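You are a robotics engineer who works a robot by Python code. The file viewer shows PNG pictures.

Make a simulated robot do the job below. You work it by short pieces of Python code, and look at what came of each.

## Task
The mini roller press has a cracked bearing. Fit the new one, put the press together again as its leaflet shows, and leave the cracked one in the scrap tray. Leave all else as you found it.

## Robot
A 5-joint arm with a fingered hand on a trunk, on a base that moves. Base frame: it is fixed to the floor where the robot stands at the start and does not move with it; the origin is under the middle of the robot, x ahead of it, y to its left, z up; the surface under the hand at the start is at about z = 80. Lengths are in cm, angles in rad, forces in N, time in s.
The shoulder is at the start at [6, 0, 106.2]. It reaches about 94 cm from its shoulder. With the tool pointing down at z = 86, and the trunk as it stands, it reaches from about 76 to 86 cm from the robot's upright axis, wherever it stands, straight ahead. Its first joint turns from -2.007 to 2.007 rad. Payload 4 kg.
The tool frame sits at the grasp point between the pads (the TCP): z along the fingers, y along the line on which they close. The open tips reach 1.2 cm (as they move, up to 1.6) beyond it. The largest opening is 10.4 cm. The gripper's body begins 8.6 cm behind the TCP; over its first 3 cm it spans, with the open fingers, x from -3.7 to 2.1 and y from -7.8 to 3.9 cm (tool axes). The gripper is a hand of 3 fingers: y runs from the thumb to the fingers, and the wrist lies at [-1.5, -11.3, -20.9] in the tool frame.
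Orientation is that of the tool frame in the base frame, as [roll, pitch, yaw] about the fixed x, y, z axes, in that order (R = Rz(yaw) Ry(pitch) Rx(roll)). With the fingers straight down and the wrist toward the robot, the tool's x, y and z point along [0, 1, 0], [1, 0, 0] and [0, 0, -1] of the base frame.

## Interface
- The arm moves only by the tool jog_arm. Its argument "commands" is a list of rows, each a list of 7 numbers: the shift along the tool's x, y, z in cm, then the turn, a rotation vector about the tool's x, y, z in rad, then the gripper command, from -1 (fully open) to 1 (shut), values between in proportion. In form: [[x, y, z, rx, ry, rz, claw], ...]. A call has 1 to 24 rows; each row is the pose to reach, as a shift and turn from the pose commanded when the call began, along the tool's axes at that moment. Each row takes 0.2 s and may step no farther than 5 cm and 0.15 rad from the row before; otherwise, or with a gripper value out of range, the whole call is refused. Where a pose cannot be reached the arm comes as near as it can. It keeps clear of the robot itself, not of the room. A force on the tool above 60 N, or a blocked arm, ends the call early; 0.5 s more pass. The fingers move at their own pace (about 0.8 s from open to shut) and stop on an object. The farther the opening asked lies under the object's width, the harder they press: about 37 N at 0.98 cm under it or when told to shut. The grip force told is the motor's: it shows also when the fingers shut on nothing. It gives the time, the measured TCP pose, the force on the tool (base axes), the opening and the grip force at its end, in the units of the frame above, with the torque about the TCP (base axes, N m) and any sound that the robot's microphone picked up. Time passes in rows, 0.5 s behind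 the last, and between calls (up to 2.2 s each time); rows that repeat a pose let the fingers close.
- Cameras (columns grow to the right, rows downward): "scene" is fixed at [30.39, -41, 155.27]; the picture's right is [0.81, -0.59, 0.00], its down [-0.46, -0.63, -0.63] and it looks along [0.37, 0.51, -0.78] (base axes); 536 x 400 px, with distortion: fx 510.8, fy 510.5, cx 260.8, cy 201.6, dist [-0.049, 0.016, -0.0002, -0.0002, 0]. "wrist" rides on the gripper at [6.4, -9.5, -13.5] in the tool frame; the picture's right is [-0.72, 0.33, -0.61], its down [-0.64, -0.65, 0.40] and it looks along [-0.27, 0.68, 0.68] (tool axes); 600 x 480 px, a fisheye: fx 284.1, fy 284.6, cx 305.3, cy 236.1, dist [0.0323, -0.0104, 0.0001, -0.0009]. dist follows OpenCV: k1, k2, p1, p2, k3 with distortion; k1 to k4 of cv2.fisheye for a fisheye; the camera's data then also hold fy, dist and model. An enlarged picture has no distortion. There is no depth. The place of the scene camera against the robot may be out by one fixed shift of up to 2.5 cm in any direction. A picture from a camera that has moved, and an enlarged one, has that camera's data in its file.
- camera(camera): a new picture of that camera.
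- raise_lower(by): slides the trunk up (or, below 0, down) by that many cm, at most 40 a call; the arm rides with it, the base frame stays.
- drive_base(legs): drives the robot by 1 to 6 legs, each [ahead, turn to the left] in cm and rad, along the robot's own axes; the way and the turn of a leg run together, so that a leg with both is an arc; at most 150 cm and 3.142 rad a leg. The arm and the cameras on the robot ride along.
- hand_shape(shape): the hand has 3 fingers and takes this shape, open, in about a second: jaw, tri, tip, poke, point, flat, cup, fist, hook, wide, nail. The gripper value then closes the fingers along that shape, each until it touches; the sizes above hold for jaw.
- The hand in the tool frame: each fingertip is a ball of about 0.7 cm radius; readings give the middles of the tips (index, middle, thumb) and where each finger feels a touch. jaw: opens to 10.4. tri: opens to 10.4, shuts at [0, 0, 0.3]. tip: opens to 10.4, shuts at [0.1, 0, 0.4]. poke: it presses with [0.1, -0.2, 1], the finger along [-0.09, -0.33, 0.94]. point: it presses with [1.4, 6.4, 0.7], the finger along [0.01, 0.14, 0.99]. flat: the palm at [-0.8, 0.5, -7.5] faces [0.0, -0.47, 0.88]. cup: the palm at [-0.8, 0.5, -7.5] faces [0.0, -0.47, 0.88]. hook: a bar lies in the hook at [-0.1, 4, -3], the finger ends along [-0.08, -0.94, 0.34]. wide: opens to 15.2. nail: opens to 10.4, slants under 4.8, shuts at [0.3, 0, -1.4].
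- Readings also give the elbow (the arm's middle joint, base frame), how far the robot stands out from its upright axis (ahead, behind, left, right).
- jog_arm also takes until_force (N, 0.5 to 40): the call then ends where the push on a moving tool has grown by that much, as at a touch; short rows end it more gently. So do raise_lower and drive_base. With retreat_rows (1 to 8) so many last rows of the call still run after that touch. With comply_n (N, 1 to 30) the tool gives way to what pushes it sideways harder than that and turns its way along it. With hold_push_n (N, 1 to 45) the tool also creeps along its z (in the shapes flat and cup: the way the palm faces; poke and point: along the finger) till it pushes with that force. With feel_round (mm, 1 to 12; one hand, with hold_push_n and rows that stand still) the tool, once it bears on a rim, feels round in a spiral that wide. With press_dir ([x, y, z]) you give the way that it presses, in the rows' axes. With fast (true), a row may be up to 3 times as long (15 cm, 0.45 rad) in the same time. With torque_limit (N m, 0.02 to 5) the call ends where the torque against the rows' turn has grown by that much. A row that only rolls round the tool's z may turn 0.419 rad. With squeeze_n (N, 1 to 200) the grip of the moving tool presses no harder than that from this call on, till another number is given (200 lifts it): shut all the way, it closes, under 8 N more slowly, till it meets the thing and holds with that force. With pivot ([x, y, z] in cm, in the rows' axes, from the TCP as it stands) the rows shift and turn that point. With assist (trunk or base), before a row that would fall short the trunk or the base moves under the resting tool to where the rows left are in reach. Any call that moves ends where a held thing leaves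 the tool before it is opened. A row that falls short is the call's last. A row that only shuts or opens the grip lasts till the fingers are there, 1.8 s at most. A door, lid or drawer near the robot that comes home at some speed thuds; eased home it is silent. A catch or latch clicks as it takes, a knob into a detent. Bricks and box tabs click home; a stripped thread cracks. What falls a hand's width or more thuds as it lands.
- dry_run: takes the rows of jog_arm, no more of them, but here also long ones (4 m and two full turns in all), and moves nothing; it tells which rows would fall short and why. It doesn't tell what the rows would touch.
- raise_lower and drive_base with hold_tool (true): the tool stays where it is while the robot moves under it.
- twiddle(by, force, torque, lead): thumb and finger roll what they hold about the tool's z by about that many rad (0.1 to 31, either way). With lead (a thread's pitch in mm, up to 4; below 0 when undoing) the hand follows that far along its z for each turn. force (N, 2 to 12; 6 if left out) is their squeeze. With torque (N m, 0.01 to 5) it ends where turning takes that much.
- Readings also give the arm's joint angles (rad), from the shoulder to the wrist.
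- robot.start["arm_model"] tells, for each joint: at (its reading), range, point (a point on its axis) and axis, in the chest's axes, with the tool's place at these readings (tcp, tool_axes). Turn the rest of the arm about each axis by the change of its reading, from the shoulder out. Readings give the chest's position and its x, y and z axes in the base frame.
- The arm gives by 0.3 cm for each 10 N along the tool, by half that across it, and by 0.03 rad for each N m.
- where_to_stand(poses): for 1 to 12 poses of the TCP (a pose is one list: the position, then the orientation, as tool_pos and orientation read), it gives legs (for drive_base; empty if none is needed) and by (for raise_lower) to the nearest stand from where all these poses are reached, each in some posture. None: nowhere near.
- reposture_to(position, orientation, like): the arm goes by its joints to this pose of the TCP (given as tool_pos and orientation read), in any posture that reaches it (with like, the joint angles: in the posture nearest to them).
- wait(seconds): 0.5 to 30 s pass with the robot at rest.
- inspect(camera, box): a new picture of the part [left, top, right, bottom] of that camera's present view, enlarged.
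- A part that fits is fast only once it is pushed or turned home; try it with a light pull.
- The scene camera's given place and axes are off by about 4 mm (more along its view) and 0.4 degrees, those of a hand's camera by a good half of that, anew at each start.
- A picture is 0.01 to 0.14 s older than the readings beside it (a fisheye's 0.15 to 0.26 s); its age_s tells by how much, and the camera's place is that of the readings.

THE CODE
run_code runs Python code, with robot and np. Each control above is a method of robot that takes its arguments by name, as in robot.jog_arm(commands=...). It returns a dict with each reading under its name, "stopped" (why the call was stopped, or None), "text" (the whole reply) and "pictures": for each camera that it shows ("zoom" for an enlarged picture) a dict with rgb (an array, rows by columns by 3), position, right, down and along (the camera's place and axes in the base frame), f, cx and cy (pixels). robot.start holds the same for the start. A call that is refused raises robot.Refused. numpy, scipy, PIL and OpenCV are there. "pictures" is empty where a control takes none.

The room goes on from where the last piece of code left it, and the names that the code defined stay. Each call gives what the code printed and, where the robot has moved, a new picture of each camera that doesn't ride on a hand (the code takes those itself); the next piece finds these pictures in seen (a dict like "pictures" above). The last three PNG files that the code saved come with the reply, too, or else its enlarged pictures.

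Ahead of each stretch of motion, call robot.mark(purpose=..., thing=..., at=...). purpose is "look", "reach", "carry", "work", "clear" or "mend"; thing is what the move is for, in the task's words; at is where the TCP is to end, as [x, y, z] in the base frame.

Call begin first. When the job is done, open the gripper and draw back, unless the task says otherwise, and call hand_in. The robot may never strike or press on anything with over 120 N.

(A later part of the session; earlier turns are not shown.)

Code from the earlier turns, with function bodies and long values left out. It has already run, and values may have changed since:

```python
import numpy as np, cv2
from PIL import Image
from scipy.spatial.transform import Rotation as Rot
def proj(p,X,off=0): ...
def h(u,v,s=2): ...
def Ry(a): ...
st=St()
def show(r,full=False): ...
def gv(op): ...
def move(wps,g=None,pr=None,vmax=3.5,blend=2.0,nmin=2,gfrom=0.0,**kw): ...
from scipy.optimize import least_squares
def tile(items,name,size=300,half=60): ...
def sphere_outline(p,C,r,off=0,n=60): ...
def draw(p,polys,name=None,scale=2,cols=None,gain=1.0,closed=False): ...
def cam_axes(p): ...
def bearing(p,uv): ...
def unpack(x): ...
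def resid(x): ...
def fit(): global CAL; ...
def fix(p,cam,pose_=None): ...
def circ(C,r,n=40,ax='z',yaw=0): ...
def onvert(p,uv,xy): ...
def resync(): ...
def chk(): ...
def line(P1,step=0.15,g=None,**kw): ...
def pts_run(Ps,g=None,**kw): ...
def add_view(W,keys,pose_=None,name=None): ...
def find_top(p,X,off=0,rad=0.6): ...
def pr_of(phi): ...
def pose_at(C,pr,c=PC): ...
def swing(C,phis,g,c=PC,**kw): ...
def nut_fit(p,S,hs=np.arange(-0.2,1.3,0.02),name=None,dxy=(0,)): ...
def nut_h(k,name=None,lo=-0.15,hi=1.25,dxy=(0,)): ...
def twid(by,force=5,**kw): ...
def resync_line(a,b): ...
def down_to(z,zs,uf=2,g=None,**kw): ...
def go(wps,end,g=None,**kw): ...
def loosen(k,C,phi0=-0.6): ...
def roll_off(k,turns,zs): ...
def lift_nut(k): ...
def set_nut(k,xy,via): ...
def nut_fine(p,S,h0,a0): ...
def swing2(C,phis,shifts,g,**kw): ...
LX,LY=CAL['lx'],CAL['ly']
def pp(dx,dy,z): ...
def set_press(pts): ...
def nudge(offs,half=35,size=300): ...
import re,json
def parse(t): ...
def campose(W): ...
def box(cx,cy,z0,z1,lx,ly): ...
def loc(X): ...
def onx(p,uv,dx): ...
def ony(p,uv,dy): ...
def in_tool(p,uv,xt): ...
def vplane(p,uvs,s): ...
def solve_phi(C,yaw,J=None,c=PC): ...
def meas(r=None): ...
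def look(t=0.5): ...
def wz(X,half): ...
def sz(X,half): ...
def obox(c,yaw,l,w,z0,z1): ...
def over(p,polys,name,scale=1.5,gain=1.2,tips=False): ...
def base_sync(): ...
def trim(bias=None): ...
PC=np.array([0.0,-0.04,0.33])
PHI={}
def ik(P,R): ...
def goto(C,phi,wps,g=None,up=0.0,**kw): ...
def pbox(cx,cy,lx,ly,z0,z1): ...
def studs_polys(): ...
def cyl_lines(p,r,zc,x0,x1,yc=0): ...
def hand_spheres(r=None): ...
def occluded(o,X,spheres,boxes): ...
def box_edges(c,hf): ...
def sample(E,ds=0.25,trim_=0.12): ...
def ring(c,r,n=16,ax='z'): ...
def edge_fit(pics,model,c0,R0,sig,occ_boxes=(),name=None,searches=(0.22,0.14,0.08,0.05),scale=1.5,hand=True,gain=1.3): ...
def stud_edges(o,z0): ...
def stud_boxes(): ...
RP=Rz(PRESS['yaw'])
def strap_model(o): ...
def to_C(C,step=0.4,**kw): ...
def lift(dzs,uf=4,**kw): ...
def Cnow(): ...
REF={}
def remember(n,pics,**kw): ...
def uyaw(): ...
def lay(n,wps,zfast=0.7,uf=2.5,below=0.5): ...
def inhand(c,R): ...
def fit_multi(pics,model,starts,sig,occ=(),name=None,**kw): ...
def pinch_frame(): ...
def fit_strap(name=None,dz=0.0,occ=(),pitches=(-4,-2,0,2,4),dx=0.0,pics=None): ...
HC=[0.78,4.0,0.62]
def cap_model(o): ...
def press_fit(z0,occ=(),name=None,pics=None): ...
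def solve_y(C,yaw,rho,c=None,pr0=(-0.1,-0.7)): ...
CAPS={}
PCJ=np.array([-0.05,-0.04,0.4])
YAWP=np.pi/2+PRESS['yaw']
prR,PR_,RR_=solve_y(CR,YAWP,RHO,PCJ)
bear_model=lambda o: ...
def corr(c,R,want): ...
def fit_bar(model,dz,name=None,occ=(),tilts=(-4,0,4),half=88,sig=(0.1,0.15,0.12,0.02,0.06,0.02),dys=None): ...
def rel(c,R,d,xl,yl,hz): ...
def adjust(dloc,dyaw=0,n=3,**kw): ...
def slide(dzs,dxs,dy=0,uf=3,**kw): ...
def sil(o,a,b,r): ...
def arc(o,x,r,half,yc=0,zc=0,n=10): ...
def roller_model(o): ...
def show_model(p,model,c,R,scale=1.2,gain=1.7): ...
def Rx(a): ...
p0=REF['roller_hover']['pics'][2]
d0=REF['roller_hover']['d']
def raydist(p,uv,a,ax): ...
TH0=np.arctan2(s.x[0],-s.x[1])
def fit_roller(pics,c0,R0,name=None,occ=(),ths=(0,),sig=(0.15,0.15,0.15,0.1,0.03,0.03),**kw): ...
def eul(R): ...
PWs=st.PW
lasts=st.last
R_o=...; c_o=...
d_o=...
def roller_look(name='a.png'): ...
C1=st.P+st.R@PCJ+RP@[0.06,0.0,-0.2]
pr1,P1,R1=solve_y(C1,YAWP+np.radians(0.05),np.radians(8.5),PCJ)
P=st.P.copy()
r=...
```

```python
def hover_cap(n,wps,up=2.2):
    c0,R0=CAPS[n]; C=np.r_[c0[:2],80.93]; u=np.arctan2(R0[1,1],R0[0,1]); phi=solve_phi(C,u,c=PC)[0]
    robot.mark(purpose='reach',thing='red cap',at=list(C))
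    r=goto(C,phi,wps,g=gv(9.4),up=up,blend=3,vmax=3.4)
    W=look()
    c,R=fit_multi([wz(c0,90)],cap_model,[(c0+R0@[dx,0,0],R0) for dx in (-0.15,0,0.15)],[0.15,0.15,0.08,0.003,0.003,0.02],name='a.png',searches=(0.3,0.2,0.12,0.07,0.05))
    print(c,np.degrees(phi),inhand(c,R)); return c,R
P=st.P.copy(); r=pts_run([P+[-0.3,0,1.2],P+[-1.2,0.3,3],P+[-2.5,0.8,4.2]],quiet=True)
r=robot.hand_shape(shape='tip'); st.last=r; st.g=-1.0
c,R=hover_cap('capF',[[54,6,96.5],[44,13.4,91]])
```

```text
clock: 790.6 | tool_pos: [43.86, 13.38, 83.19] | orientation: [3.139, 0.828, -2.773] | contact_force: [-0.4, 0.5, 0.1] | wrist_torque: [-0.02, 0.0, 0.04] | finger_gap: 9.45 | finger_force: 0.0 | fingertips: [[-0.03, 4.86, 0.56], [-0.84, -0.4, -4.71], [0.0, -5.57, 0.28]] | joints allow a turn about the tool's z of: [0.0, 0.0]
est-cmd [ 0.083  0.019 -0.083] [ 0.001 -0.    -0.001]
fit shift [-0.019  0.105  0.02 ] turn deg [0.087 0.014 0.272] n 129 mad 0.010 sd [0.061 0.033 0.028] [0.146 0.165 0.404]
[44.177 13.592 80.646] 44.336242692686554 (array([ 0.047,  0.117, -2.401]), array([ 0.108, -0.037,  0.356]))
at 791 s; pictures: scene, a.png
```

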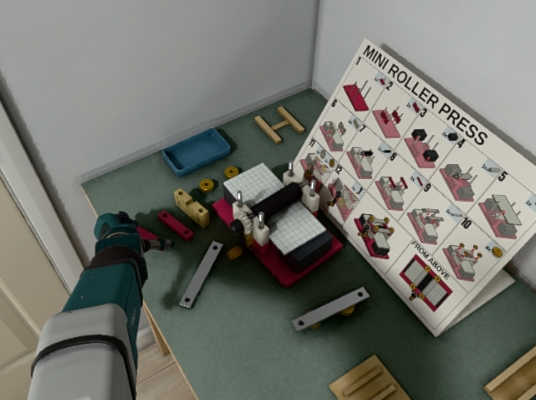

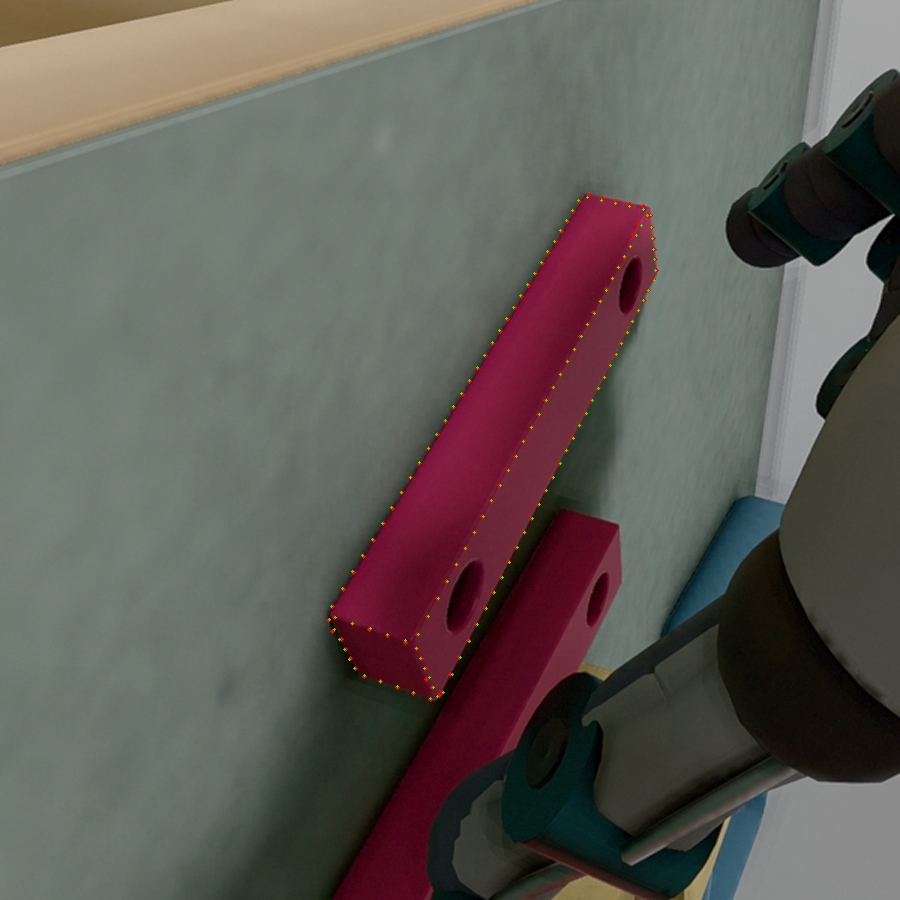

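```python
def take_cap(c,R,n,xl,wps):
    C=corr(c,R,[0,0.0,-0.29]); print(C)
    r=to_C(C,step=0.35,g=gv(10.1),until_force=2.5)
    if r['stopped']: return None
    r=pts_run([st.P]*4,g=1.0,squeeze_n=8)
    Ct=pp(xl-0.15,0.05,89.5); robot.mark(purpose='carry',thing='red cap',at=list(Ct))
    P=st.P.copy(); r=pts_run([P+[0,0,dz] for dz in (0.3,1.0,2.2)],quiet=True)
    r=goto(Ct+[0,0,4.5],PHI[n],[P+[0,0,10]]+wps,blend=3,vmax=3)
    return cap_look(xl)
def cap_look(xl,name='a.png',dz=-0.29):
    W=look()
    c,R=fit_bar(cap_model,dz,name,occ=stud_boxes(),tilts=(-8,-4,0,4,8))
    d,pics=press_fit(88.9,occ=[(c,R,np.array(HC)),(pp(0,0,88.2),RP,np.array([4.7,1.6,1.6])),(pp(-8.1,0,88.2),RP,np.array([1.3,2.1,2.1]))],name='b.png')
    o,a=rel(c,R,d,xl,0,0.62); st.d=d; return o,a
res=take_cap(c,R,'capF',LX/2,[[55,7,97],[67,2.5,97]])
```

```text
[44.094 13.573 81.019]
clock: 792.9 | tool_pos: [43.92, 13.39, 81.08] | orientation: [3.141, 0.828, -2.769] | contact_force: [-0.1, 0.0, -1.2] | wrist_torque: [0.0, 0.04, 0.0] | finger_gap: 9.38 | finger_force: 0.1 | fingertips: [[-0.04, 5.62, 0.32], [-0.84, -0.4, -4.71], [-0.01, -5.84, 0.12]] | joints allow a turn about the tool's z of: [0.0, 0.0]
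clock: 794.8 | tool_pos: [43.9, 13.37, 81.11] | orientation: [3.141, 0.828, -2.769] | contact_force: [0.4, -0.3, 0.1] | mean force: [0.31, -0.01, 0.05] | wrist_torque: [0.02, -0.01, 0.01] | finger_gap: 8.17 | finger_force: 8.0 | fingertips: [[-0.01, 4.65, 0.63], [-0.94, -0.33, -5.7], [0.02, -4.17, 0.34]] | touch: [[0.07, 4.48, -0.03], -, [0.02, -3.52, 0.25]] | joints allow a turn about the tool's z of: [0.0, 0.0]
clock: 799.8 | tool_pos: [69.63, 1.9, 94.16] | orientation: [-3.14, 0.842, -3.102] | contact_force: [-0.1, 0.3, 0.2] | wrist_torque: [0.02, 0.01, 0.04] | finger_gap: 8.18 | finger_force: 8.0 | fingertips: [[-0.01, 4.65, 0.63], [-0.91, -0.29, -5.77], [0.02, -4.17, 0.34]] | touch: [[0.05, 4.46, 0.06], -, [0.04, -3.59, 0.23]] | joints allow a turn about the tool's z of: [0.0, 0.0]
est-cmd [ 0.024  0.057 -0.092] [-0.002  0.002  0.001]
fit shift [ 0.016  0.2   -0.025] turn deg [-0.498 -6.921 -0.129] n 82 mad 0.007 sd [0.086 0.062 0.017] [0.333 0.764 1.04 ]
in hand [-0.028  0.48  -0.314] [-0.505  1.078 -0.094] clock 800.3
fit shift [-0.147  0.087  0.03 ] turn deg [-0.003  0.001  0.054] n 116 mad 0.011 sd [0.014 0.018 0.023] [0.108 0.1   0.077]
press offset in command frame [-0.173  0.031  0.122]
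underside vs stud tips [-0.018  0.492  0.714] turn [-0.506  1.078  0.03 ]
at 800 s; pictures: scene, a.png, b.png
```

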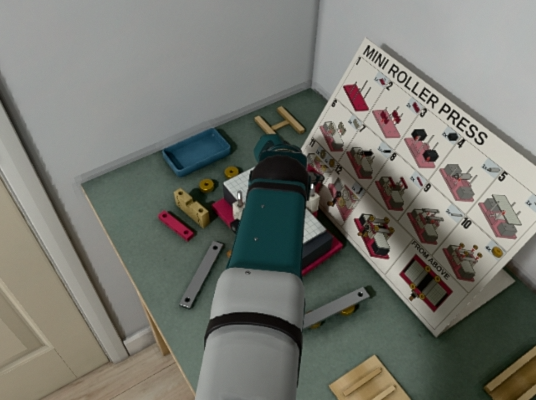

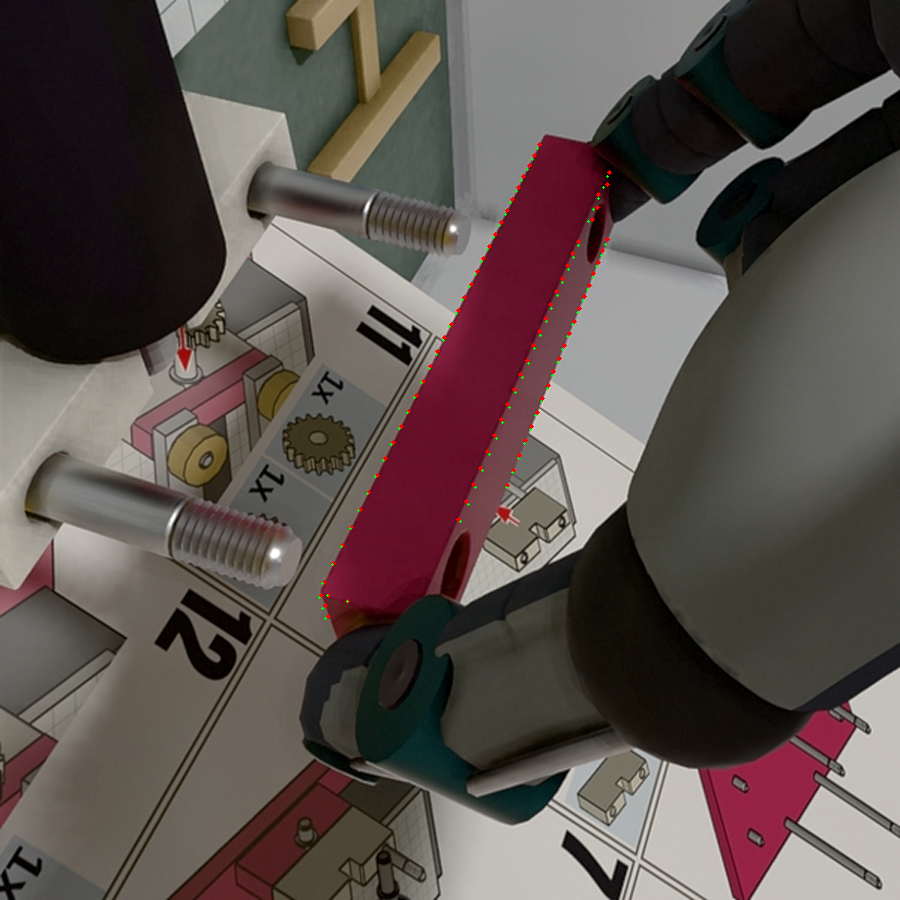

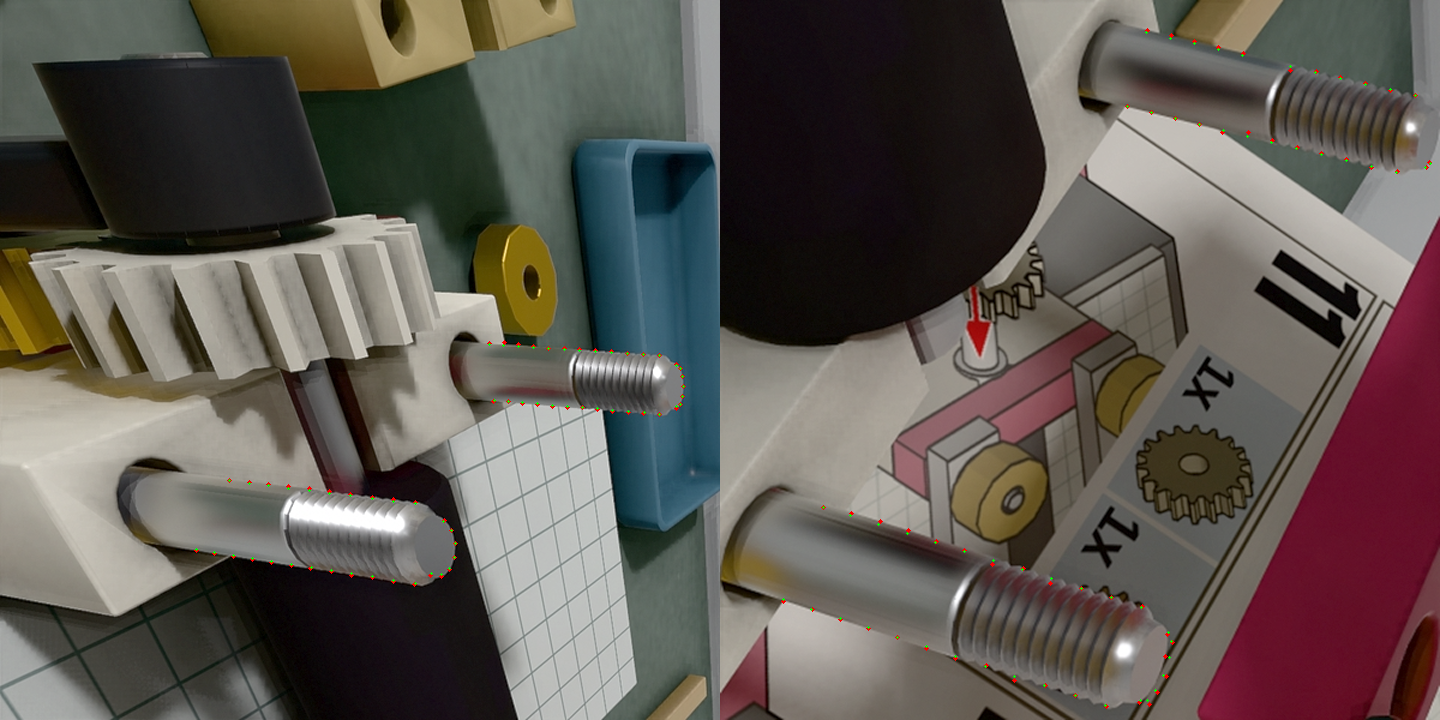

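```python
o,a=res
r=adjust([-o[0],0.04-o[1],0.25-o[2]],-a[2]*0.5,quiet=True)
o,a=cap_look(LX/2)
```

```text
est-cmd [ 0.044  0.038 -0.03 ] [ 0.001 -0.003  0.   ]
fit shift [ 0.067 -0.031 -0.08 ] turn deg [-0.432  6.402  0.107] n 81 mad 0.010 sd [0.08  0.064 0.037] [0.451 0.719 0.998]
in hand [ 0.118  0.399 -0.357] [-0.438 -1.598  0.077] clock 801.7
fit shift [-0.148  0.083  0.085] turn deg [0.001 0.011 0.019] n 107 mad 0.012 sd [0.014 0.02  0.028] [0.109 0.11  0.08 ]
press offset in command frame [-0.193  0.046  0.114]
underside vs stud tips [ 0.196 -0.053  0.217] turn [-0.437 -1.598  0.179]
at 802 s; pictures: scene, a.png, b.png
```

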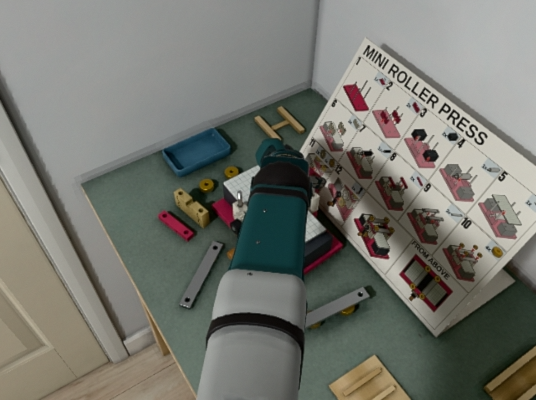

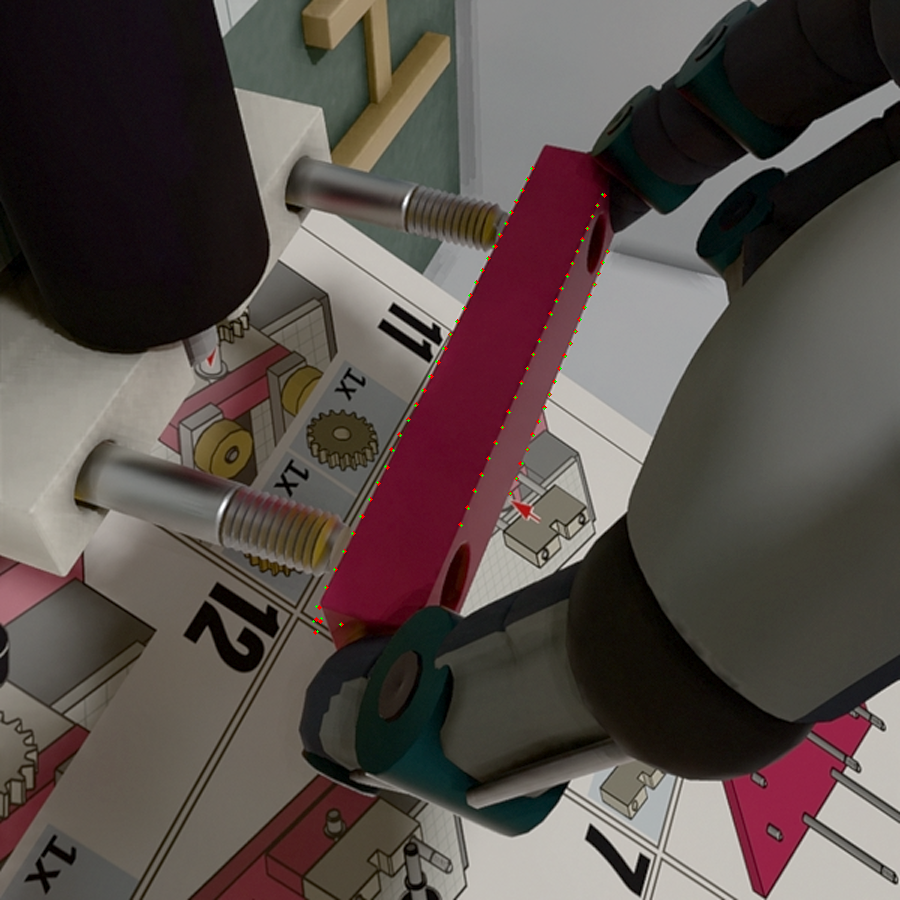

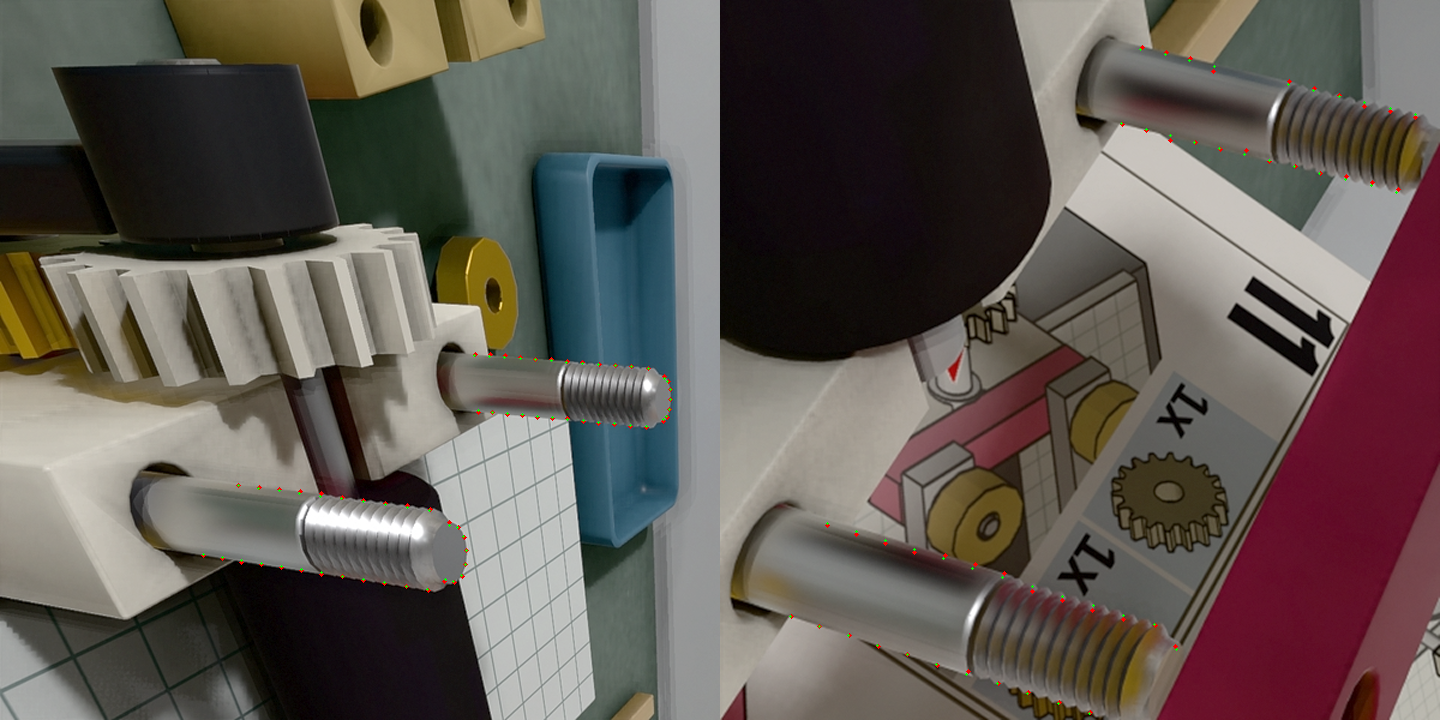

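```python
def ring(c,r,n=12):
    an=np.linspace(0,2*np.pi,n+1); P=np.array(c)+r*np.stack([np.cos(an),np.sin(an),0*an],1); return list(zip(P[:-1],P[1:]))
def cap_model2(o):
    x,y,z=HC
    E=[((-x,-y,-z),(-x,y,-z)),((-x,-y,z),(-x,y,z)),((x,-y+1.6,z),(x,y-0.6,z)),((-x,y,-z),(-x,y,z-0.1)),((-x,-y,-z),(-x,-y,z-0.2)),((-x,-y,-z),(0.2,-y,-z))]
    E=[(np.array(a,float),np.array(b,float)) for a,b in E]+ring([0,LY/2,z],0.465,8)+ring([0,-LY/2,z],0.465,8)
    return E,[]
def fit_cap(name='a.png',dz=-0.3):
    Cc,F=pinch_frame(); pics=[wz(Cc+[0,0,dz],88)]
    T=st.last['touch'] if False else None
    starts=[(Cc+F@Ry(np.radians(a))@[0,dy,dz],F@Ry(np.radians(a))) for a in (-4,0,4) for dy in (-0.15,0,0.15,0.3,0.45,0.6)]
    c,R=fit_multi(pics,cap_model2,starts,(0.1,0.15,0.12,0.02,0.06,0.02),(),name=name,scale=1.5,searches=(0.18,0.12,0.07,0.05),hand=False,gain=1.8)
    print('in hand',*inhand(c,R)); return c,R
c,R=fit_cap(); o,a=rel(c,R,st.d,LX/2,0,0.62)
```

```text
fit shift [ 0.02   0.138 -0.037] turn deg [-0.045  2.622  0.802] n 108 mad 0.011 sd [0.073 0.052 0.027] [0.287 0.64  0.72 ]
in hand [ 0.044  0.588 -0.335] [-0.073 -1.378  0.799]
underside vs stud tips [0.12  0.139 0.239] turn [-0.072 -1.378  0.901]
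at 802 s; pictures: a.png
```

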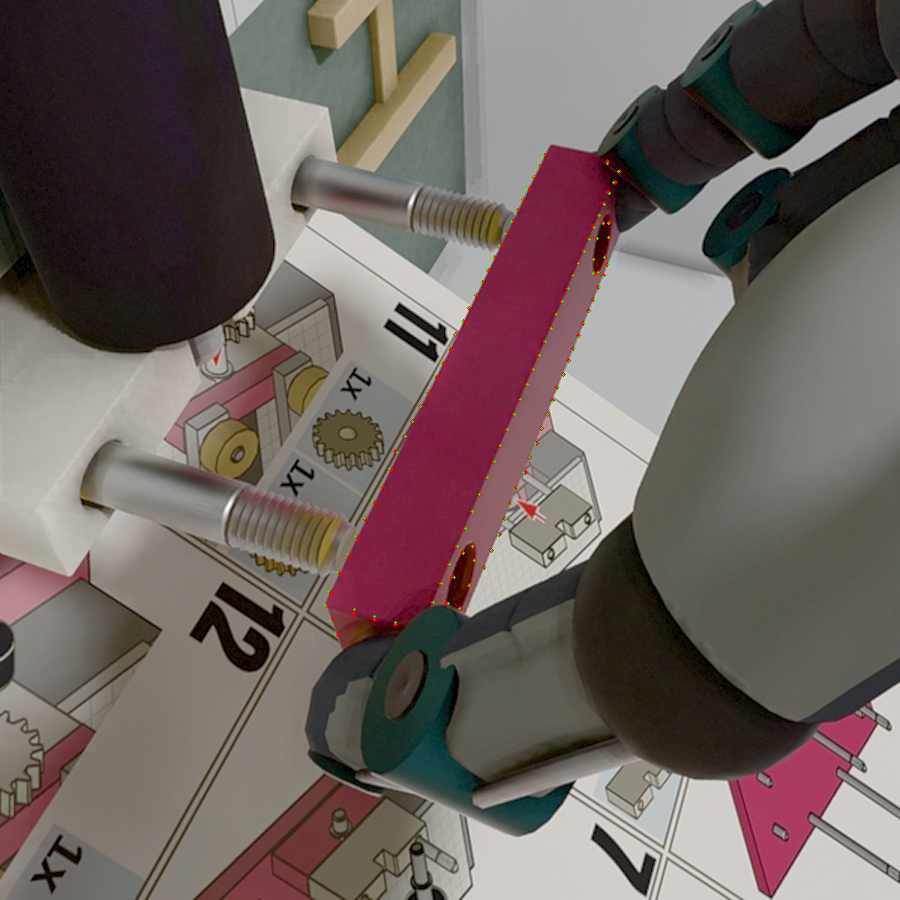

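```python
Cc,F=pinch_frame(); p=wz(Cc+[0,0,-0.3],88)
ptsI=np.array([h(551,146,1.5),h(329,603,1.5),h(602,245,1.5),h(462,576,1.5)])
ptsM=np.array([[-0.78,4,-0.62],[-0.78,-4,-0.62],[0,LY/2,0.62],[0,-LY/2,0.62]])
def f(x):
    R_=F@Rot.from_rotvec(x[3:]).as_matrix(); c_=Cc+F@x[:3]
    return np.r_[(proj(p,ptsM@R_.T+c_)-ptsI).ravel()/1.0,(x-[0,0.45,-0.3,0,0,0])/[0.08,0.2,0.1,0.02,0.06,0.015]]
s=least_squares(f,[0,0.45,-0.3,0,0,0]); print(s.x[:3],np.degrees(s.x[3:]),s.fun[:8])
R2=F@Rot.from_rotvec(s.x[3:]).as_matrix(); c2=Cc+F@s.x[:3]; rel(c2,R2,st.d,LX/2,0,0.62)
Image.fromarray(np.hstack([show_model(p,cap_model2,c,R,1.3),show_model(p,cap_model2,c2,R2,1.3)])).save('a.png')
```

```text
[ 0.013  0.616 -0.312] [-0.024  0.585  1.478] [-1.158 -0.252 -0.713 -2.485  0.508  0.075  1.257  2.811]
underside vs stud tips [0.068 0.167 0.262] turn [-0.024  0.585  1.579]
at 802 s; pictures: a.png
```

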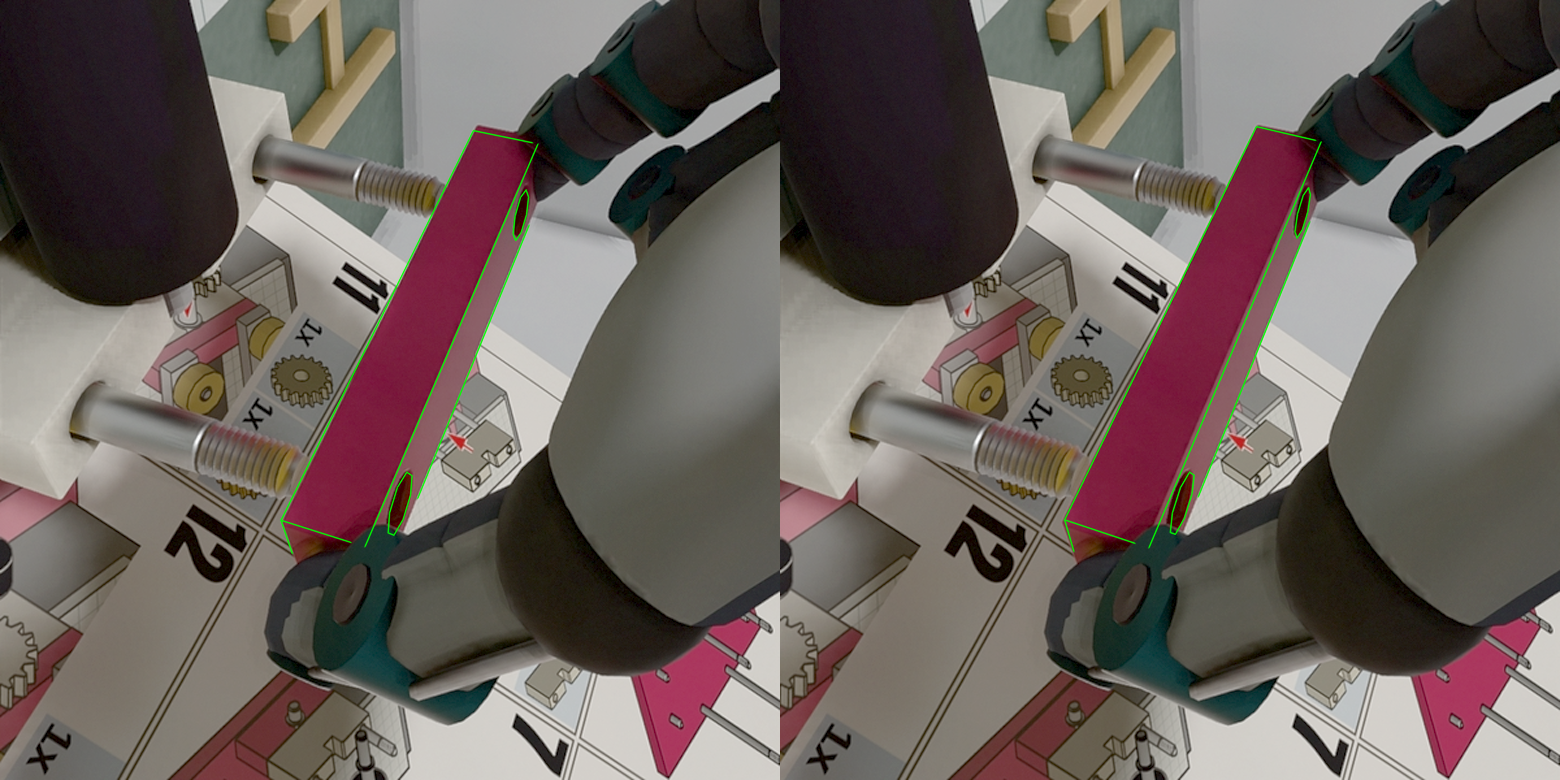

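```python
r=adjust([-0.07,-0.09,-0.1],-0.6,n=2,quiet=True)
dzs=[0.12,0.25,0.38,0.5,0.65,0.85,1.1,1.4,1.8,2.2,2.6,3.0,3.3,3.5,3.65,3.8,3.9]
r=slide(dzs,[0]*len(dzs),uf=4)
W=look(); c,R=fit_cap(); o,a=rel(c,R,st.d,LX/2,0,0.62); show(st.last)
```

```text
clock: 804.9 | tool_pos: [69.79, 1.42, 92.16] | orientation: [-3.14, 0.835, -3.112] | contact_force: [1.8, 1.4, -1.4] | wrist_torque: [-0.03, 0.02, -0.06] | finger_gap: 7.63 | finger_force: 8.2 | fingertips: [[-0.01, 4.65, 0.63], [-0.94, -0.32, -5.89], [-0.03, -4.0, 0.32]] | touch: [[-0.03, 4.39, 0.54], -, [0.05, -3.59, 0.35]] | joints allow a turn about the tool's z of: [0.0, 0.0] | stopped in row 10: the force on the tool changed by as much as was asked; the commanded pose now lies on the row's line, as far along as the tool got
went down 1.4876090728926812
est-cmd [0.138 0.072 0.025] [-0.002 -0.005  0.002]
fit shift [ 0.097 -0.001  0.083] turn deg [ 0.993 -1.076 -0.724] n 101 mad 0.007 sd [0.074 0.049 0.029] [0.345 0.643 0.739]
in hand [ 0.112 -0.001 -0.21 ] [ 1.018 -5.076 -0.689]
underside vs stud tips [ 0.254 -0.5   -1.167] turn [ 1.    -5.08  -1.093]
clock: 805.5 | tool_pos: [69.77, 1.41, 92.13] | orientation: [-3.139, 0.836, -3.111] | contact_force: [2.2, 1.9, -0.5] | mean force: [1.49, 1.48, -0.95] | wrist_torque: [0.0, 0.02, -0.07] | finger_gap: 7.63 | finger_force: 7.9 | fingertips: [[-0.01, 4.65, 0.63], [-0.94, -0.32, -5.89], [-0.03, -4.0, 0.32]] | touch: [[0.01, 4.36, 0.51], -, [-0.01, -3.54, 0.23]]
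at 806 s; pictures: scene, a.png
```

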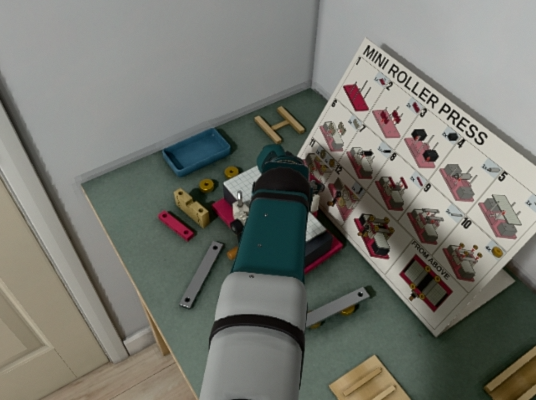

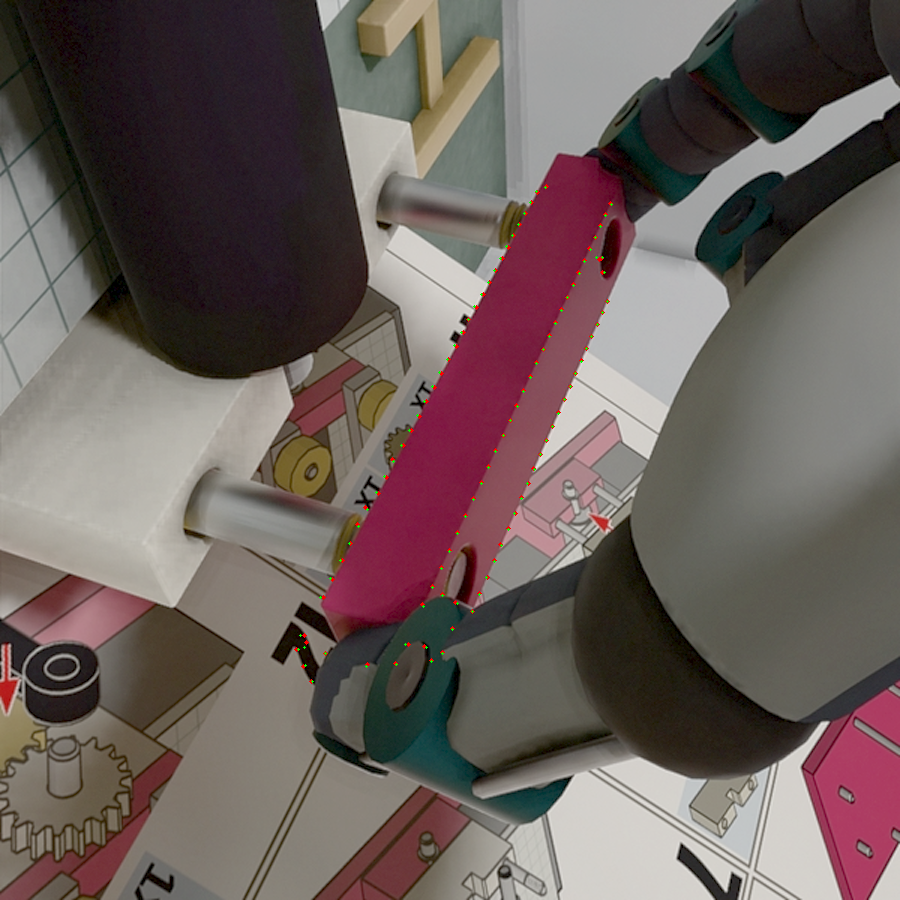

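```python
dzs=[0.15,0.4,0.7,1.0,1.35,1.7,1.95,2.12,2.27,2.42,2.55]
r=slide(dzs,[0.1]*len(dzs),dy=0.1,uf=5.5)
W=look(); show(st.last); Cc,F=pinch_frame(); print(loc(Cc))
p=wz(pp(LX/2,0,89.4),90); over(p,[l+st.d for l in pbox(LX/2,0,1.56,8,88.75,89.99)],'a.png',1.5,1.7);
```

```text
clock: 810.8 | tool_pos: [69.82, 1.34, 89.66] | orientation: [-3.137, 0.836, -3.109] | contact_force: [0.7, 1.1, 1.1] | wrist_torque: [-0.04, 0.01, -0.03] | finger_gap: 7.63 | finger_force: 7.0 | fingertips: [[0.07, 4.5, 0.53], [-0.94, -0.32, -5.89], [-0.15, -3.97, 0.29]] | touch: [[0.07, 4.38, 0.45], -, [-0.07, -3.62, 0.31]] | joints allow a turn about the tool's z of: [0.0, 0.0]
went down 2.549999999999997
est-cmd [ 0.034 -0.009  0.128] [-0.001  0.001 -0.001]
clock: 811.3 | tool_pos: [69.78, 1.38, 89.65] | orientation: [-3.138, 0.829, -3.112] | contact_force: [1.2, 0.5, 0.6] | mean force: [0.94, 1.14, 1.37] | wrist_torque: [-0.06, 0.02, -0.01] | finger_gap: 7.67 | finger_force: 8.5 | fingertips: [[0.07, 4.5, 0.53], [-0.94, -0.32, -5.89], [-0.15, -3.97, 0.29]] | touch: [[0.01, 4.21, 0.45], -, [-0.06, -3.73, 0.31]]
[ 5.568 -0.403 89.526]
at 811 s; pictures: scene, a.png
```

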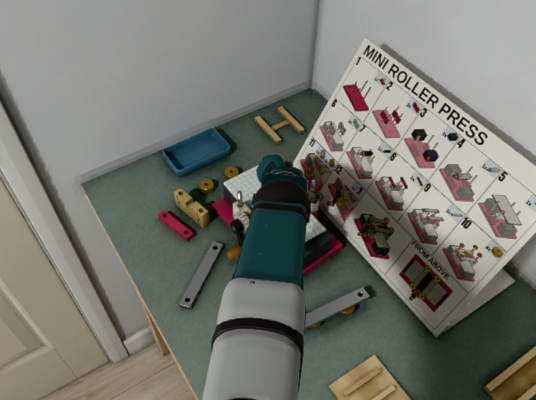

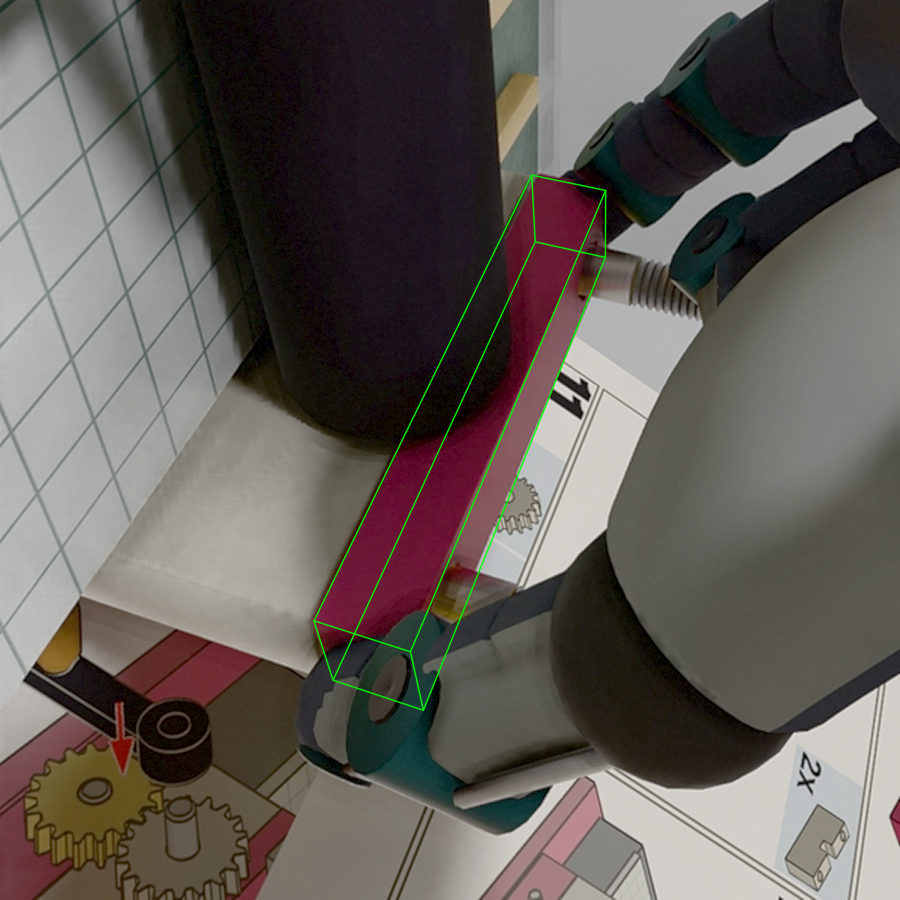

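```python
robot.mark(purpose='clear',thing='red cap',at=list(st.P+[0,0,6]))
P=st.P.copy()
r=pts_run([P+[0,0.1,0],P+[0,0.2,0]],g=gv(10.1))
if r['finger_force']<1:
    r=pts_run([P+[-0.05,0.25,dz] for dz in (0.4,1.2,2.6)],quiet=True)
    c,R=hover_cap('capN',[P+[-0.3,0.3,7.5],[55,8,96.5],[49.5,12.6,91]])
```

```text
clock: 812.2 | tool_pos: [69.77, 1.47, 89.6] | orientation: [-3.141, 0.83, -3.114] | contact_force: [-0.2, -0.4, 0.8] | wrist_torque: [0.0, 0.01, 0.03] | finger_gap: 9.37 | finger_force: 0.0 | fingertips: [[-0.03, 5.7, 0.36], [-0.93, -0.49, -5.3], [0.08, -5.65, 0.19]] | joints allow a turn about the tool's z of: [0.0, 0.0]
clock: 817.0 | tool_pos: [49.45, 12.62, 83.35] | orientation: [-3.14, 0.676, -2.92] | contact_force: [0.3, -0.3, 0.1] | wrist_torque: [0.02, -0.02, 0.0] | finger_gap: 9.58 | finger_force: 0.0 | fingertips: [[-0.03, 5.43, 0.32], [-0.88, -0.39, -4.71], [0.01, -5.46, 0.35]] | joints allow a turn about the tool's z of: [0.0, 0.0]
est-cmd [-0.041 -0.022 -0.001] [-0.    -0.003  0.002]
fit shift [ 0.096 -0.017  0.071] turn deg [ 0.08  -0.025  0.373] n 129 mad 0.012 sd [0.05  0.029 0.033] [0.154 0.167 0.331]
[49.643 12.701 80.656] 39.58881854093403 (array([-0.01 , -0.004, -2.474]), array([ 0.182, -0.076,  0.257]))
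at 817 s; pictures: scene, a.png
```

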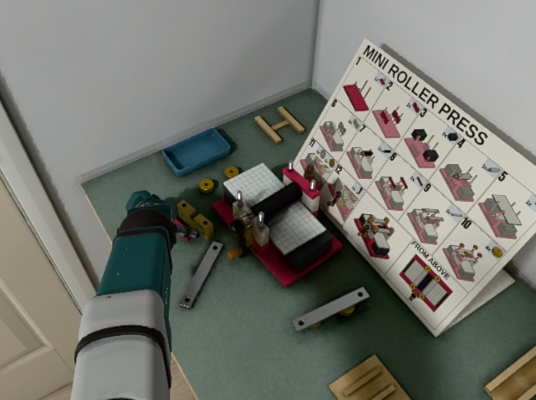

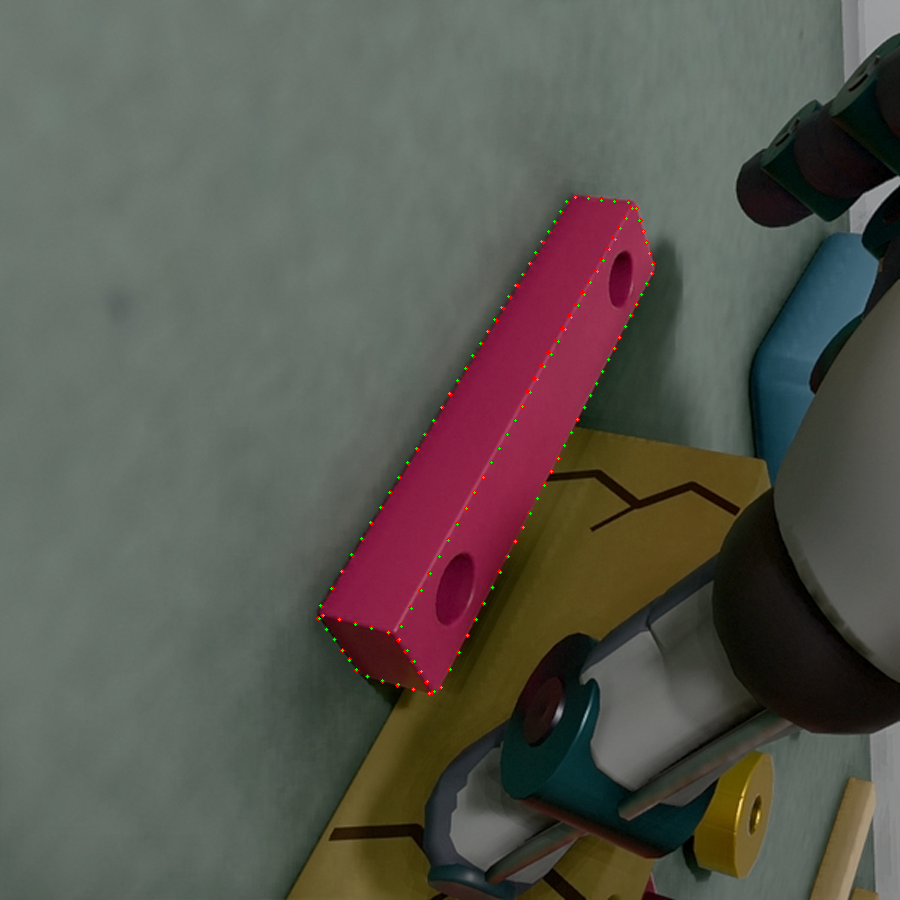

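```python
def touch_mid():
    m=[l for l in st.last['text'].split('\n') if l.startswith('touch')]
    if not m: return None
    v=[np.array(eval(s)) for s in re.findall(r'\[-?[\d.]+, -?[\d.]+, -?[\d.]+\]',m[0])]
    return (v[0]+v[-1])/2 if len(v)>=2 else None
def fit_cap(name='a.png',dz=-0.3):
    Cc,F=pinch_frame(); pics=[wz(Cc+[0,0,dz],88)]
    y0=touch_mid()[1]+0.12
    starts=[(Cc+F@Ry(np.radians(a))@[0,dy,dz],F@Ry(np.radians(a))) for a in (-5,0,5) for dy in (y0-0.1,y0,y0+0.1)]
    c,R=fit_multi(pics,cap_model2,starts,(0.07,0.1,0.12,0.02,0.06,0.015),(),name=name,scale=1.5,searches=(0.2,0.12,0.07,0.05),hand=False,gain=1.8)
    print('in hand',*inhand(c,R),'touch',y0); return c,R
def cap_look(xl,name='a.png',dz=-0.29):
    W=look()
    c,R=fit_cap(name,dz)
    d,pics=press_fit(90.1,occ=[(c,R,np.array(HC)),(pp(0,0,88.2),RP,np.array([4.7,1.6,1.6])),(pp(-8.1,0,88.2),RP,np.array([1.3,2.1,2.1]))],name='b.png')
    o,a=rel(c,R,d,xl,0,0.62); st.d=d; return o,a
def take_cap(c,R,n,xl,wps):
    C=corr(c,R,[0,0.0,-0.29]); print(C)
    r=to_C(C,step=0.35,until_force=2.5)
    if r['stopped']: return None
    r=pts_run([st.P]*4,g=1.0,squeeze_n=8)
    Ct=pp(xl-0.15,0.05,89.5); robot.mark(purpose='carry',thing='red cap',at=list(Ct))
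    P=st.P.copy(); r=pts_run([P+[0,0,dz] for dz in (0.3,1.0,2.2)],quiet=True)
    Ch=Ct+RP@[0,-(touch_mid()[1]+0.1),4.25]
    r=goto(Ch,PHI[n],[P+[0,0,11]]+wps,blend=3,vmax=3)
    return cap_look(xl)
res=take_cap(c,R,'capN',-LX/2,[[55.5,6,96.5],[58.4,1.6,96.5]])
```

```text
[49.683 12.723 80.946]
clock: 819.2 | tool_pos: [49.51, 12.72, 81.15] | orientation: [-3.138, 0.676, -2.918] | contact_force: [-0.5, -0.6, -0.7] | wrist_torque: [-0.01, -0.02, 0.02] | finger_gap: 9.58 | finger_force: 0.0 | fingertips: [[-0.03, 5.43, 0.32], [-0.88, -0.39, -4.71], [0.01, -5.46, 0.35]] | joints allow a turn about the tool's z of: [0.0, 0.0]
clock: 821.3 | tool_pos: [49.5, 12.7, 81.16] | orientation: [-3.138, 0.676, -2.918] | contact_force: [0.1, -1.0, -0.2] | mean force: [0.16, -0.01, 0.06] | wrist_torque: [-0.02, 0.01, -0.01] | finger_gap: 7.74 | finger_force: 7.9 | fingertips: [[-0.04, 4.26, 0.34], [-0.91, -0.46, -5.64], [-0.02, -4.75, 0.39]] | touch: [[0.05, 3.89, 0.47], -, [0.01, -4.06, 0.25]] | joints allow a turn about the tool's z of: [0.0, 0.0]
clock: 825.5 | tool_pos: [58.47, 1.48, 94.0] | orientation: [-3.137, 0.66, -3.1] | contact_force: [-0.1, -0.4, -0.2] | wrist_torque: [-0.01, -0.02, 0.02] | finger_gap: 7.74 | finger_force: 7.9 | fingertips: [[-0.04, 4.26, 0.34], [-0.92, -0.32, -5.85], [-0.02, -4.75, 0.39]] | touch: [[0.03, 3.89, 0.4], -, [-0.02, -4.08, 0.2]] | joints allow a turn about the tool's z of: [0.0, 0.0]
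est-cmd [ 0.083 -0.027  0.042] [-0.004  0.002 -0.   ]
fit shift [-0.011  0.119 -0.039] turn deg [0.249 1.003 0.49 ] n 111 mad 0.012 sd [0.053 0.038 0.028] [0.308 0.674 0.496]
in hand [-0.011  0.039 -0.329] [0.249 1.003 0.49 ] touch 0.019999999999999907
fit shift [-0.023  0.035  0.04 ] turn deg [ 0.005  0.003 -0.015] n 70 mad 0.012 sd [0.042 0.023 0.031] [0.112 0.105 0.083]
press offset in command frame [-0.106  0.065 -0.002]
underside vs stud tips [-0.067  0.031  0.573] turn [0.248 1.003 0.596]
at 826 s; pictures: scene, a.png, b.png
```

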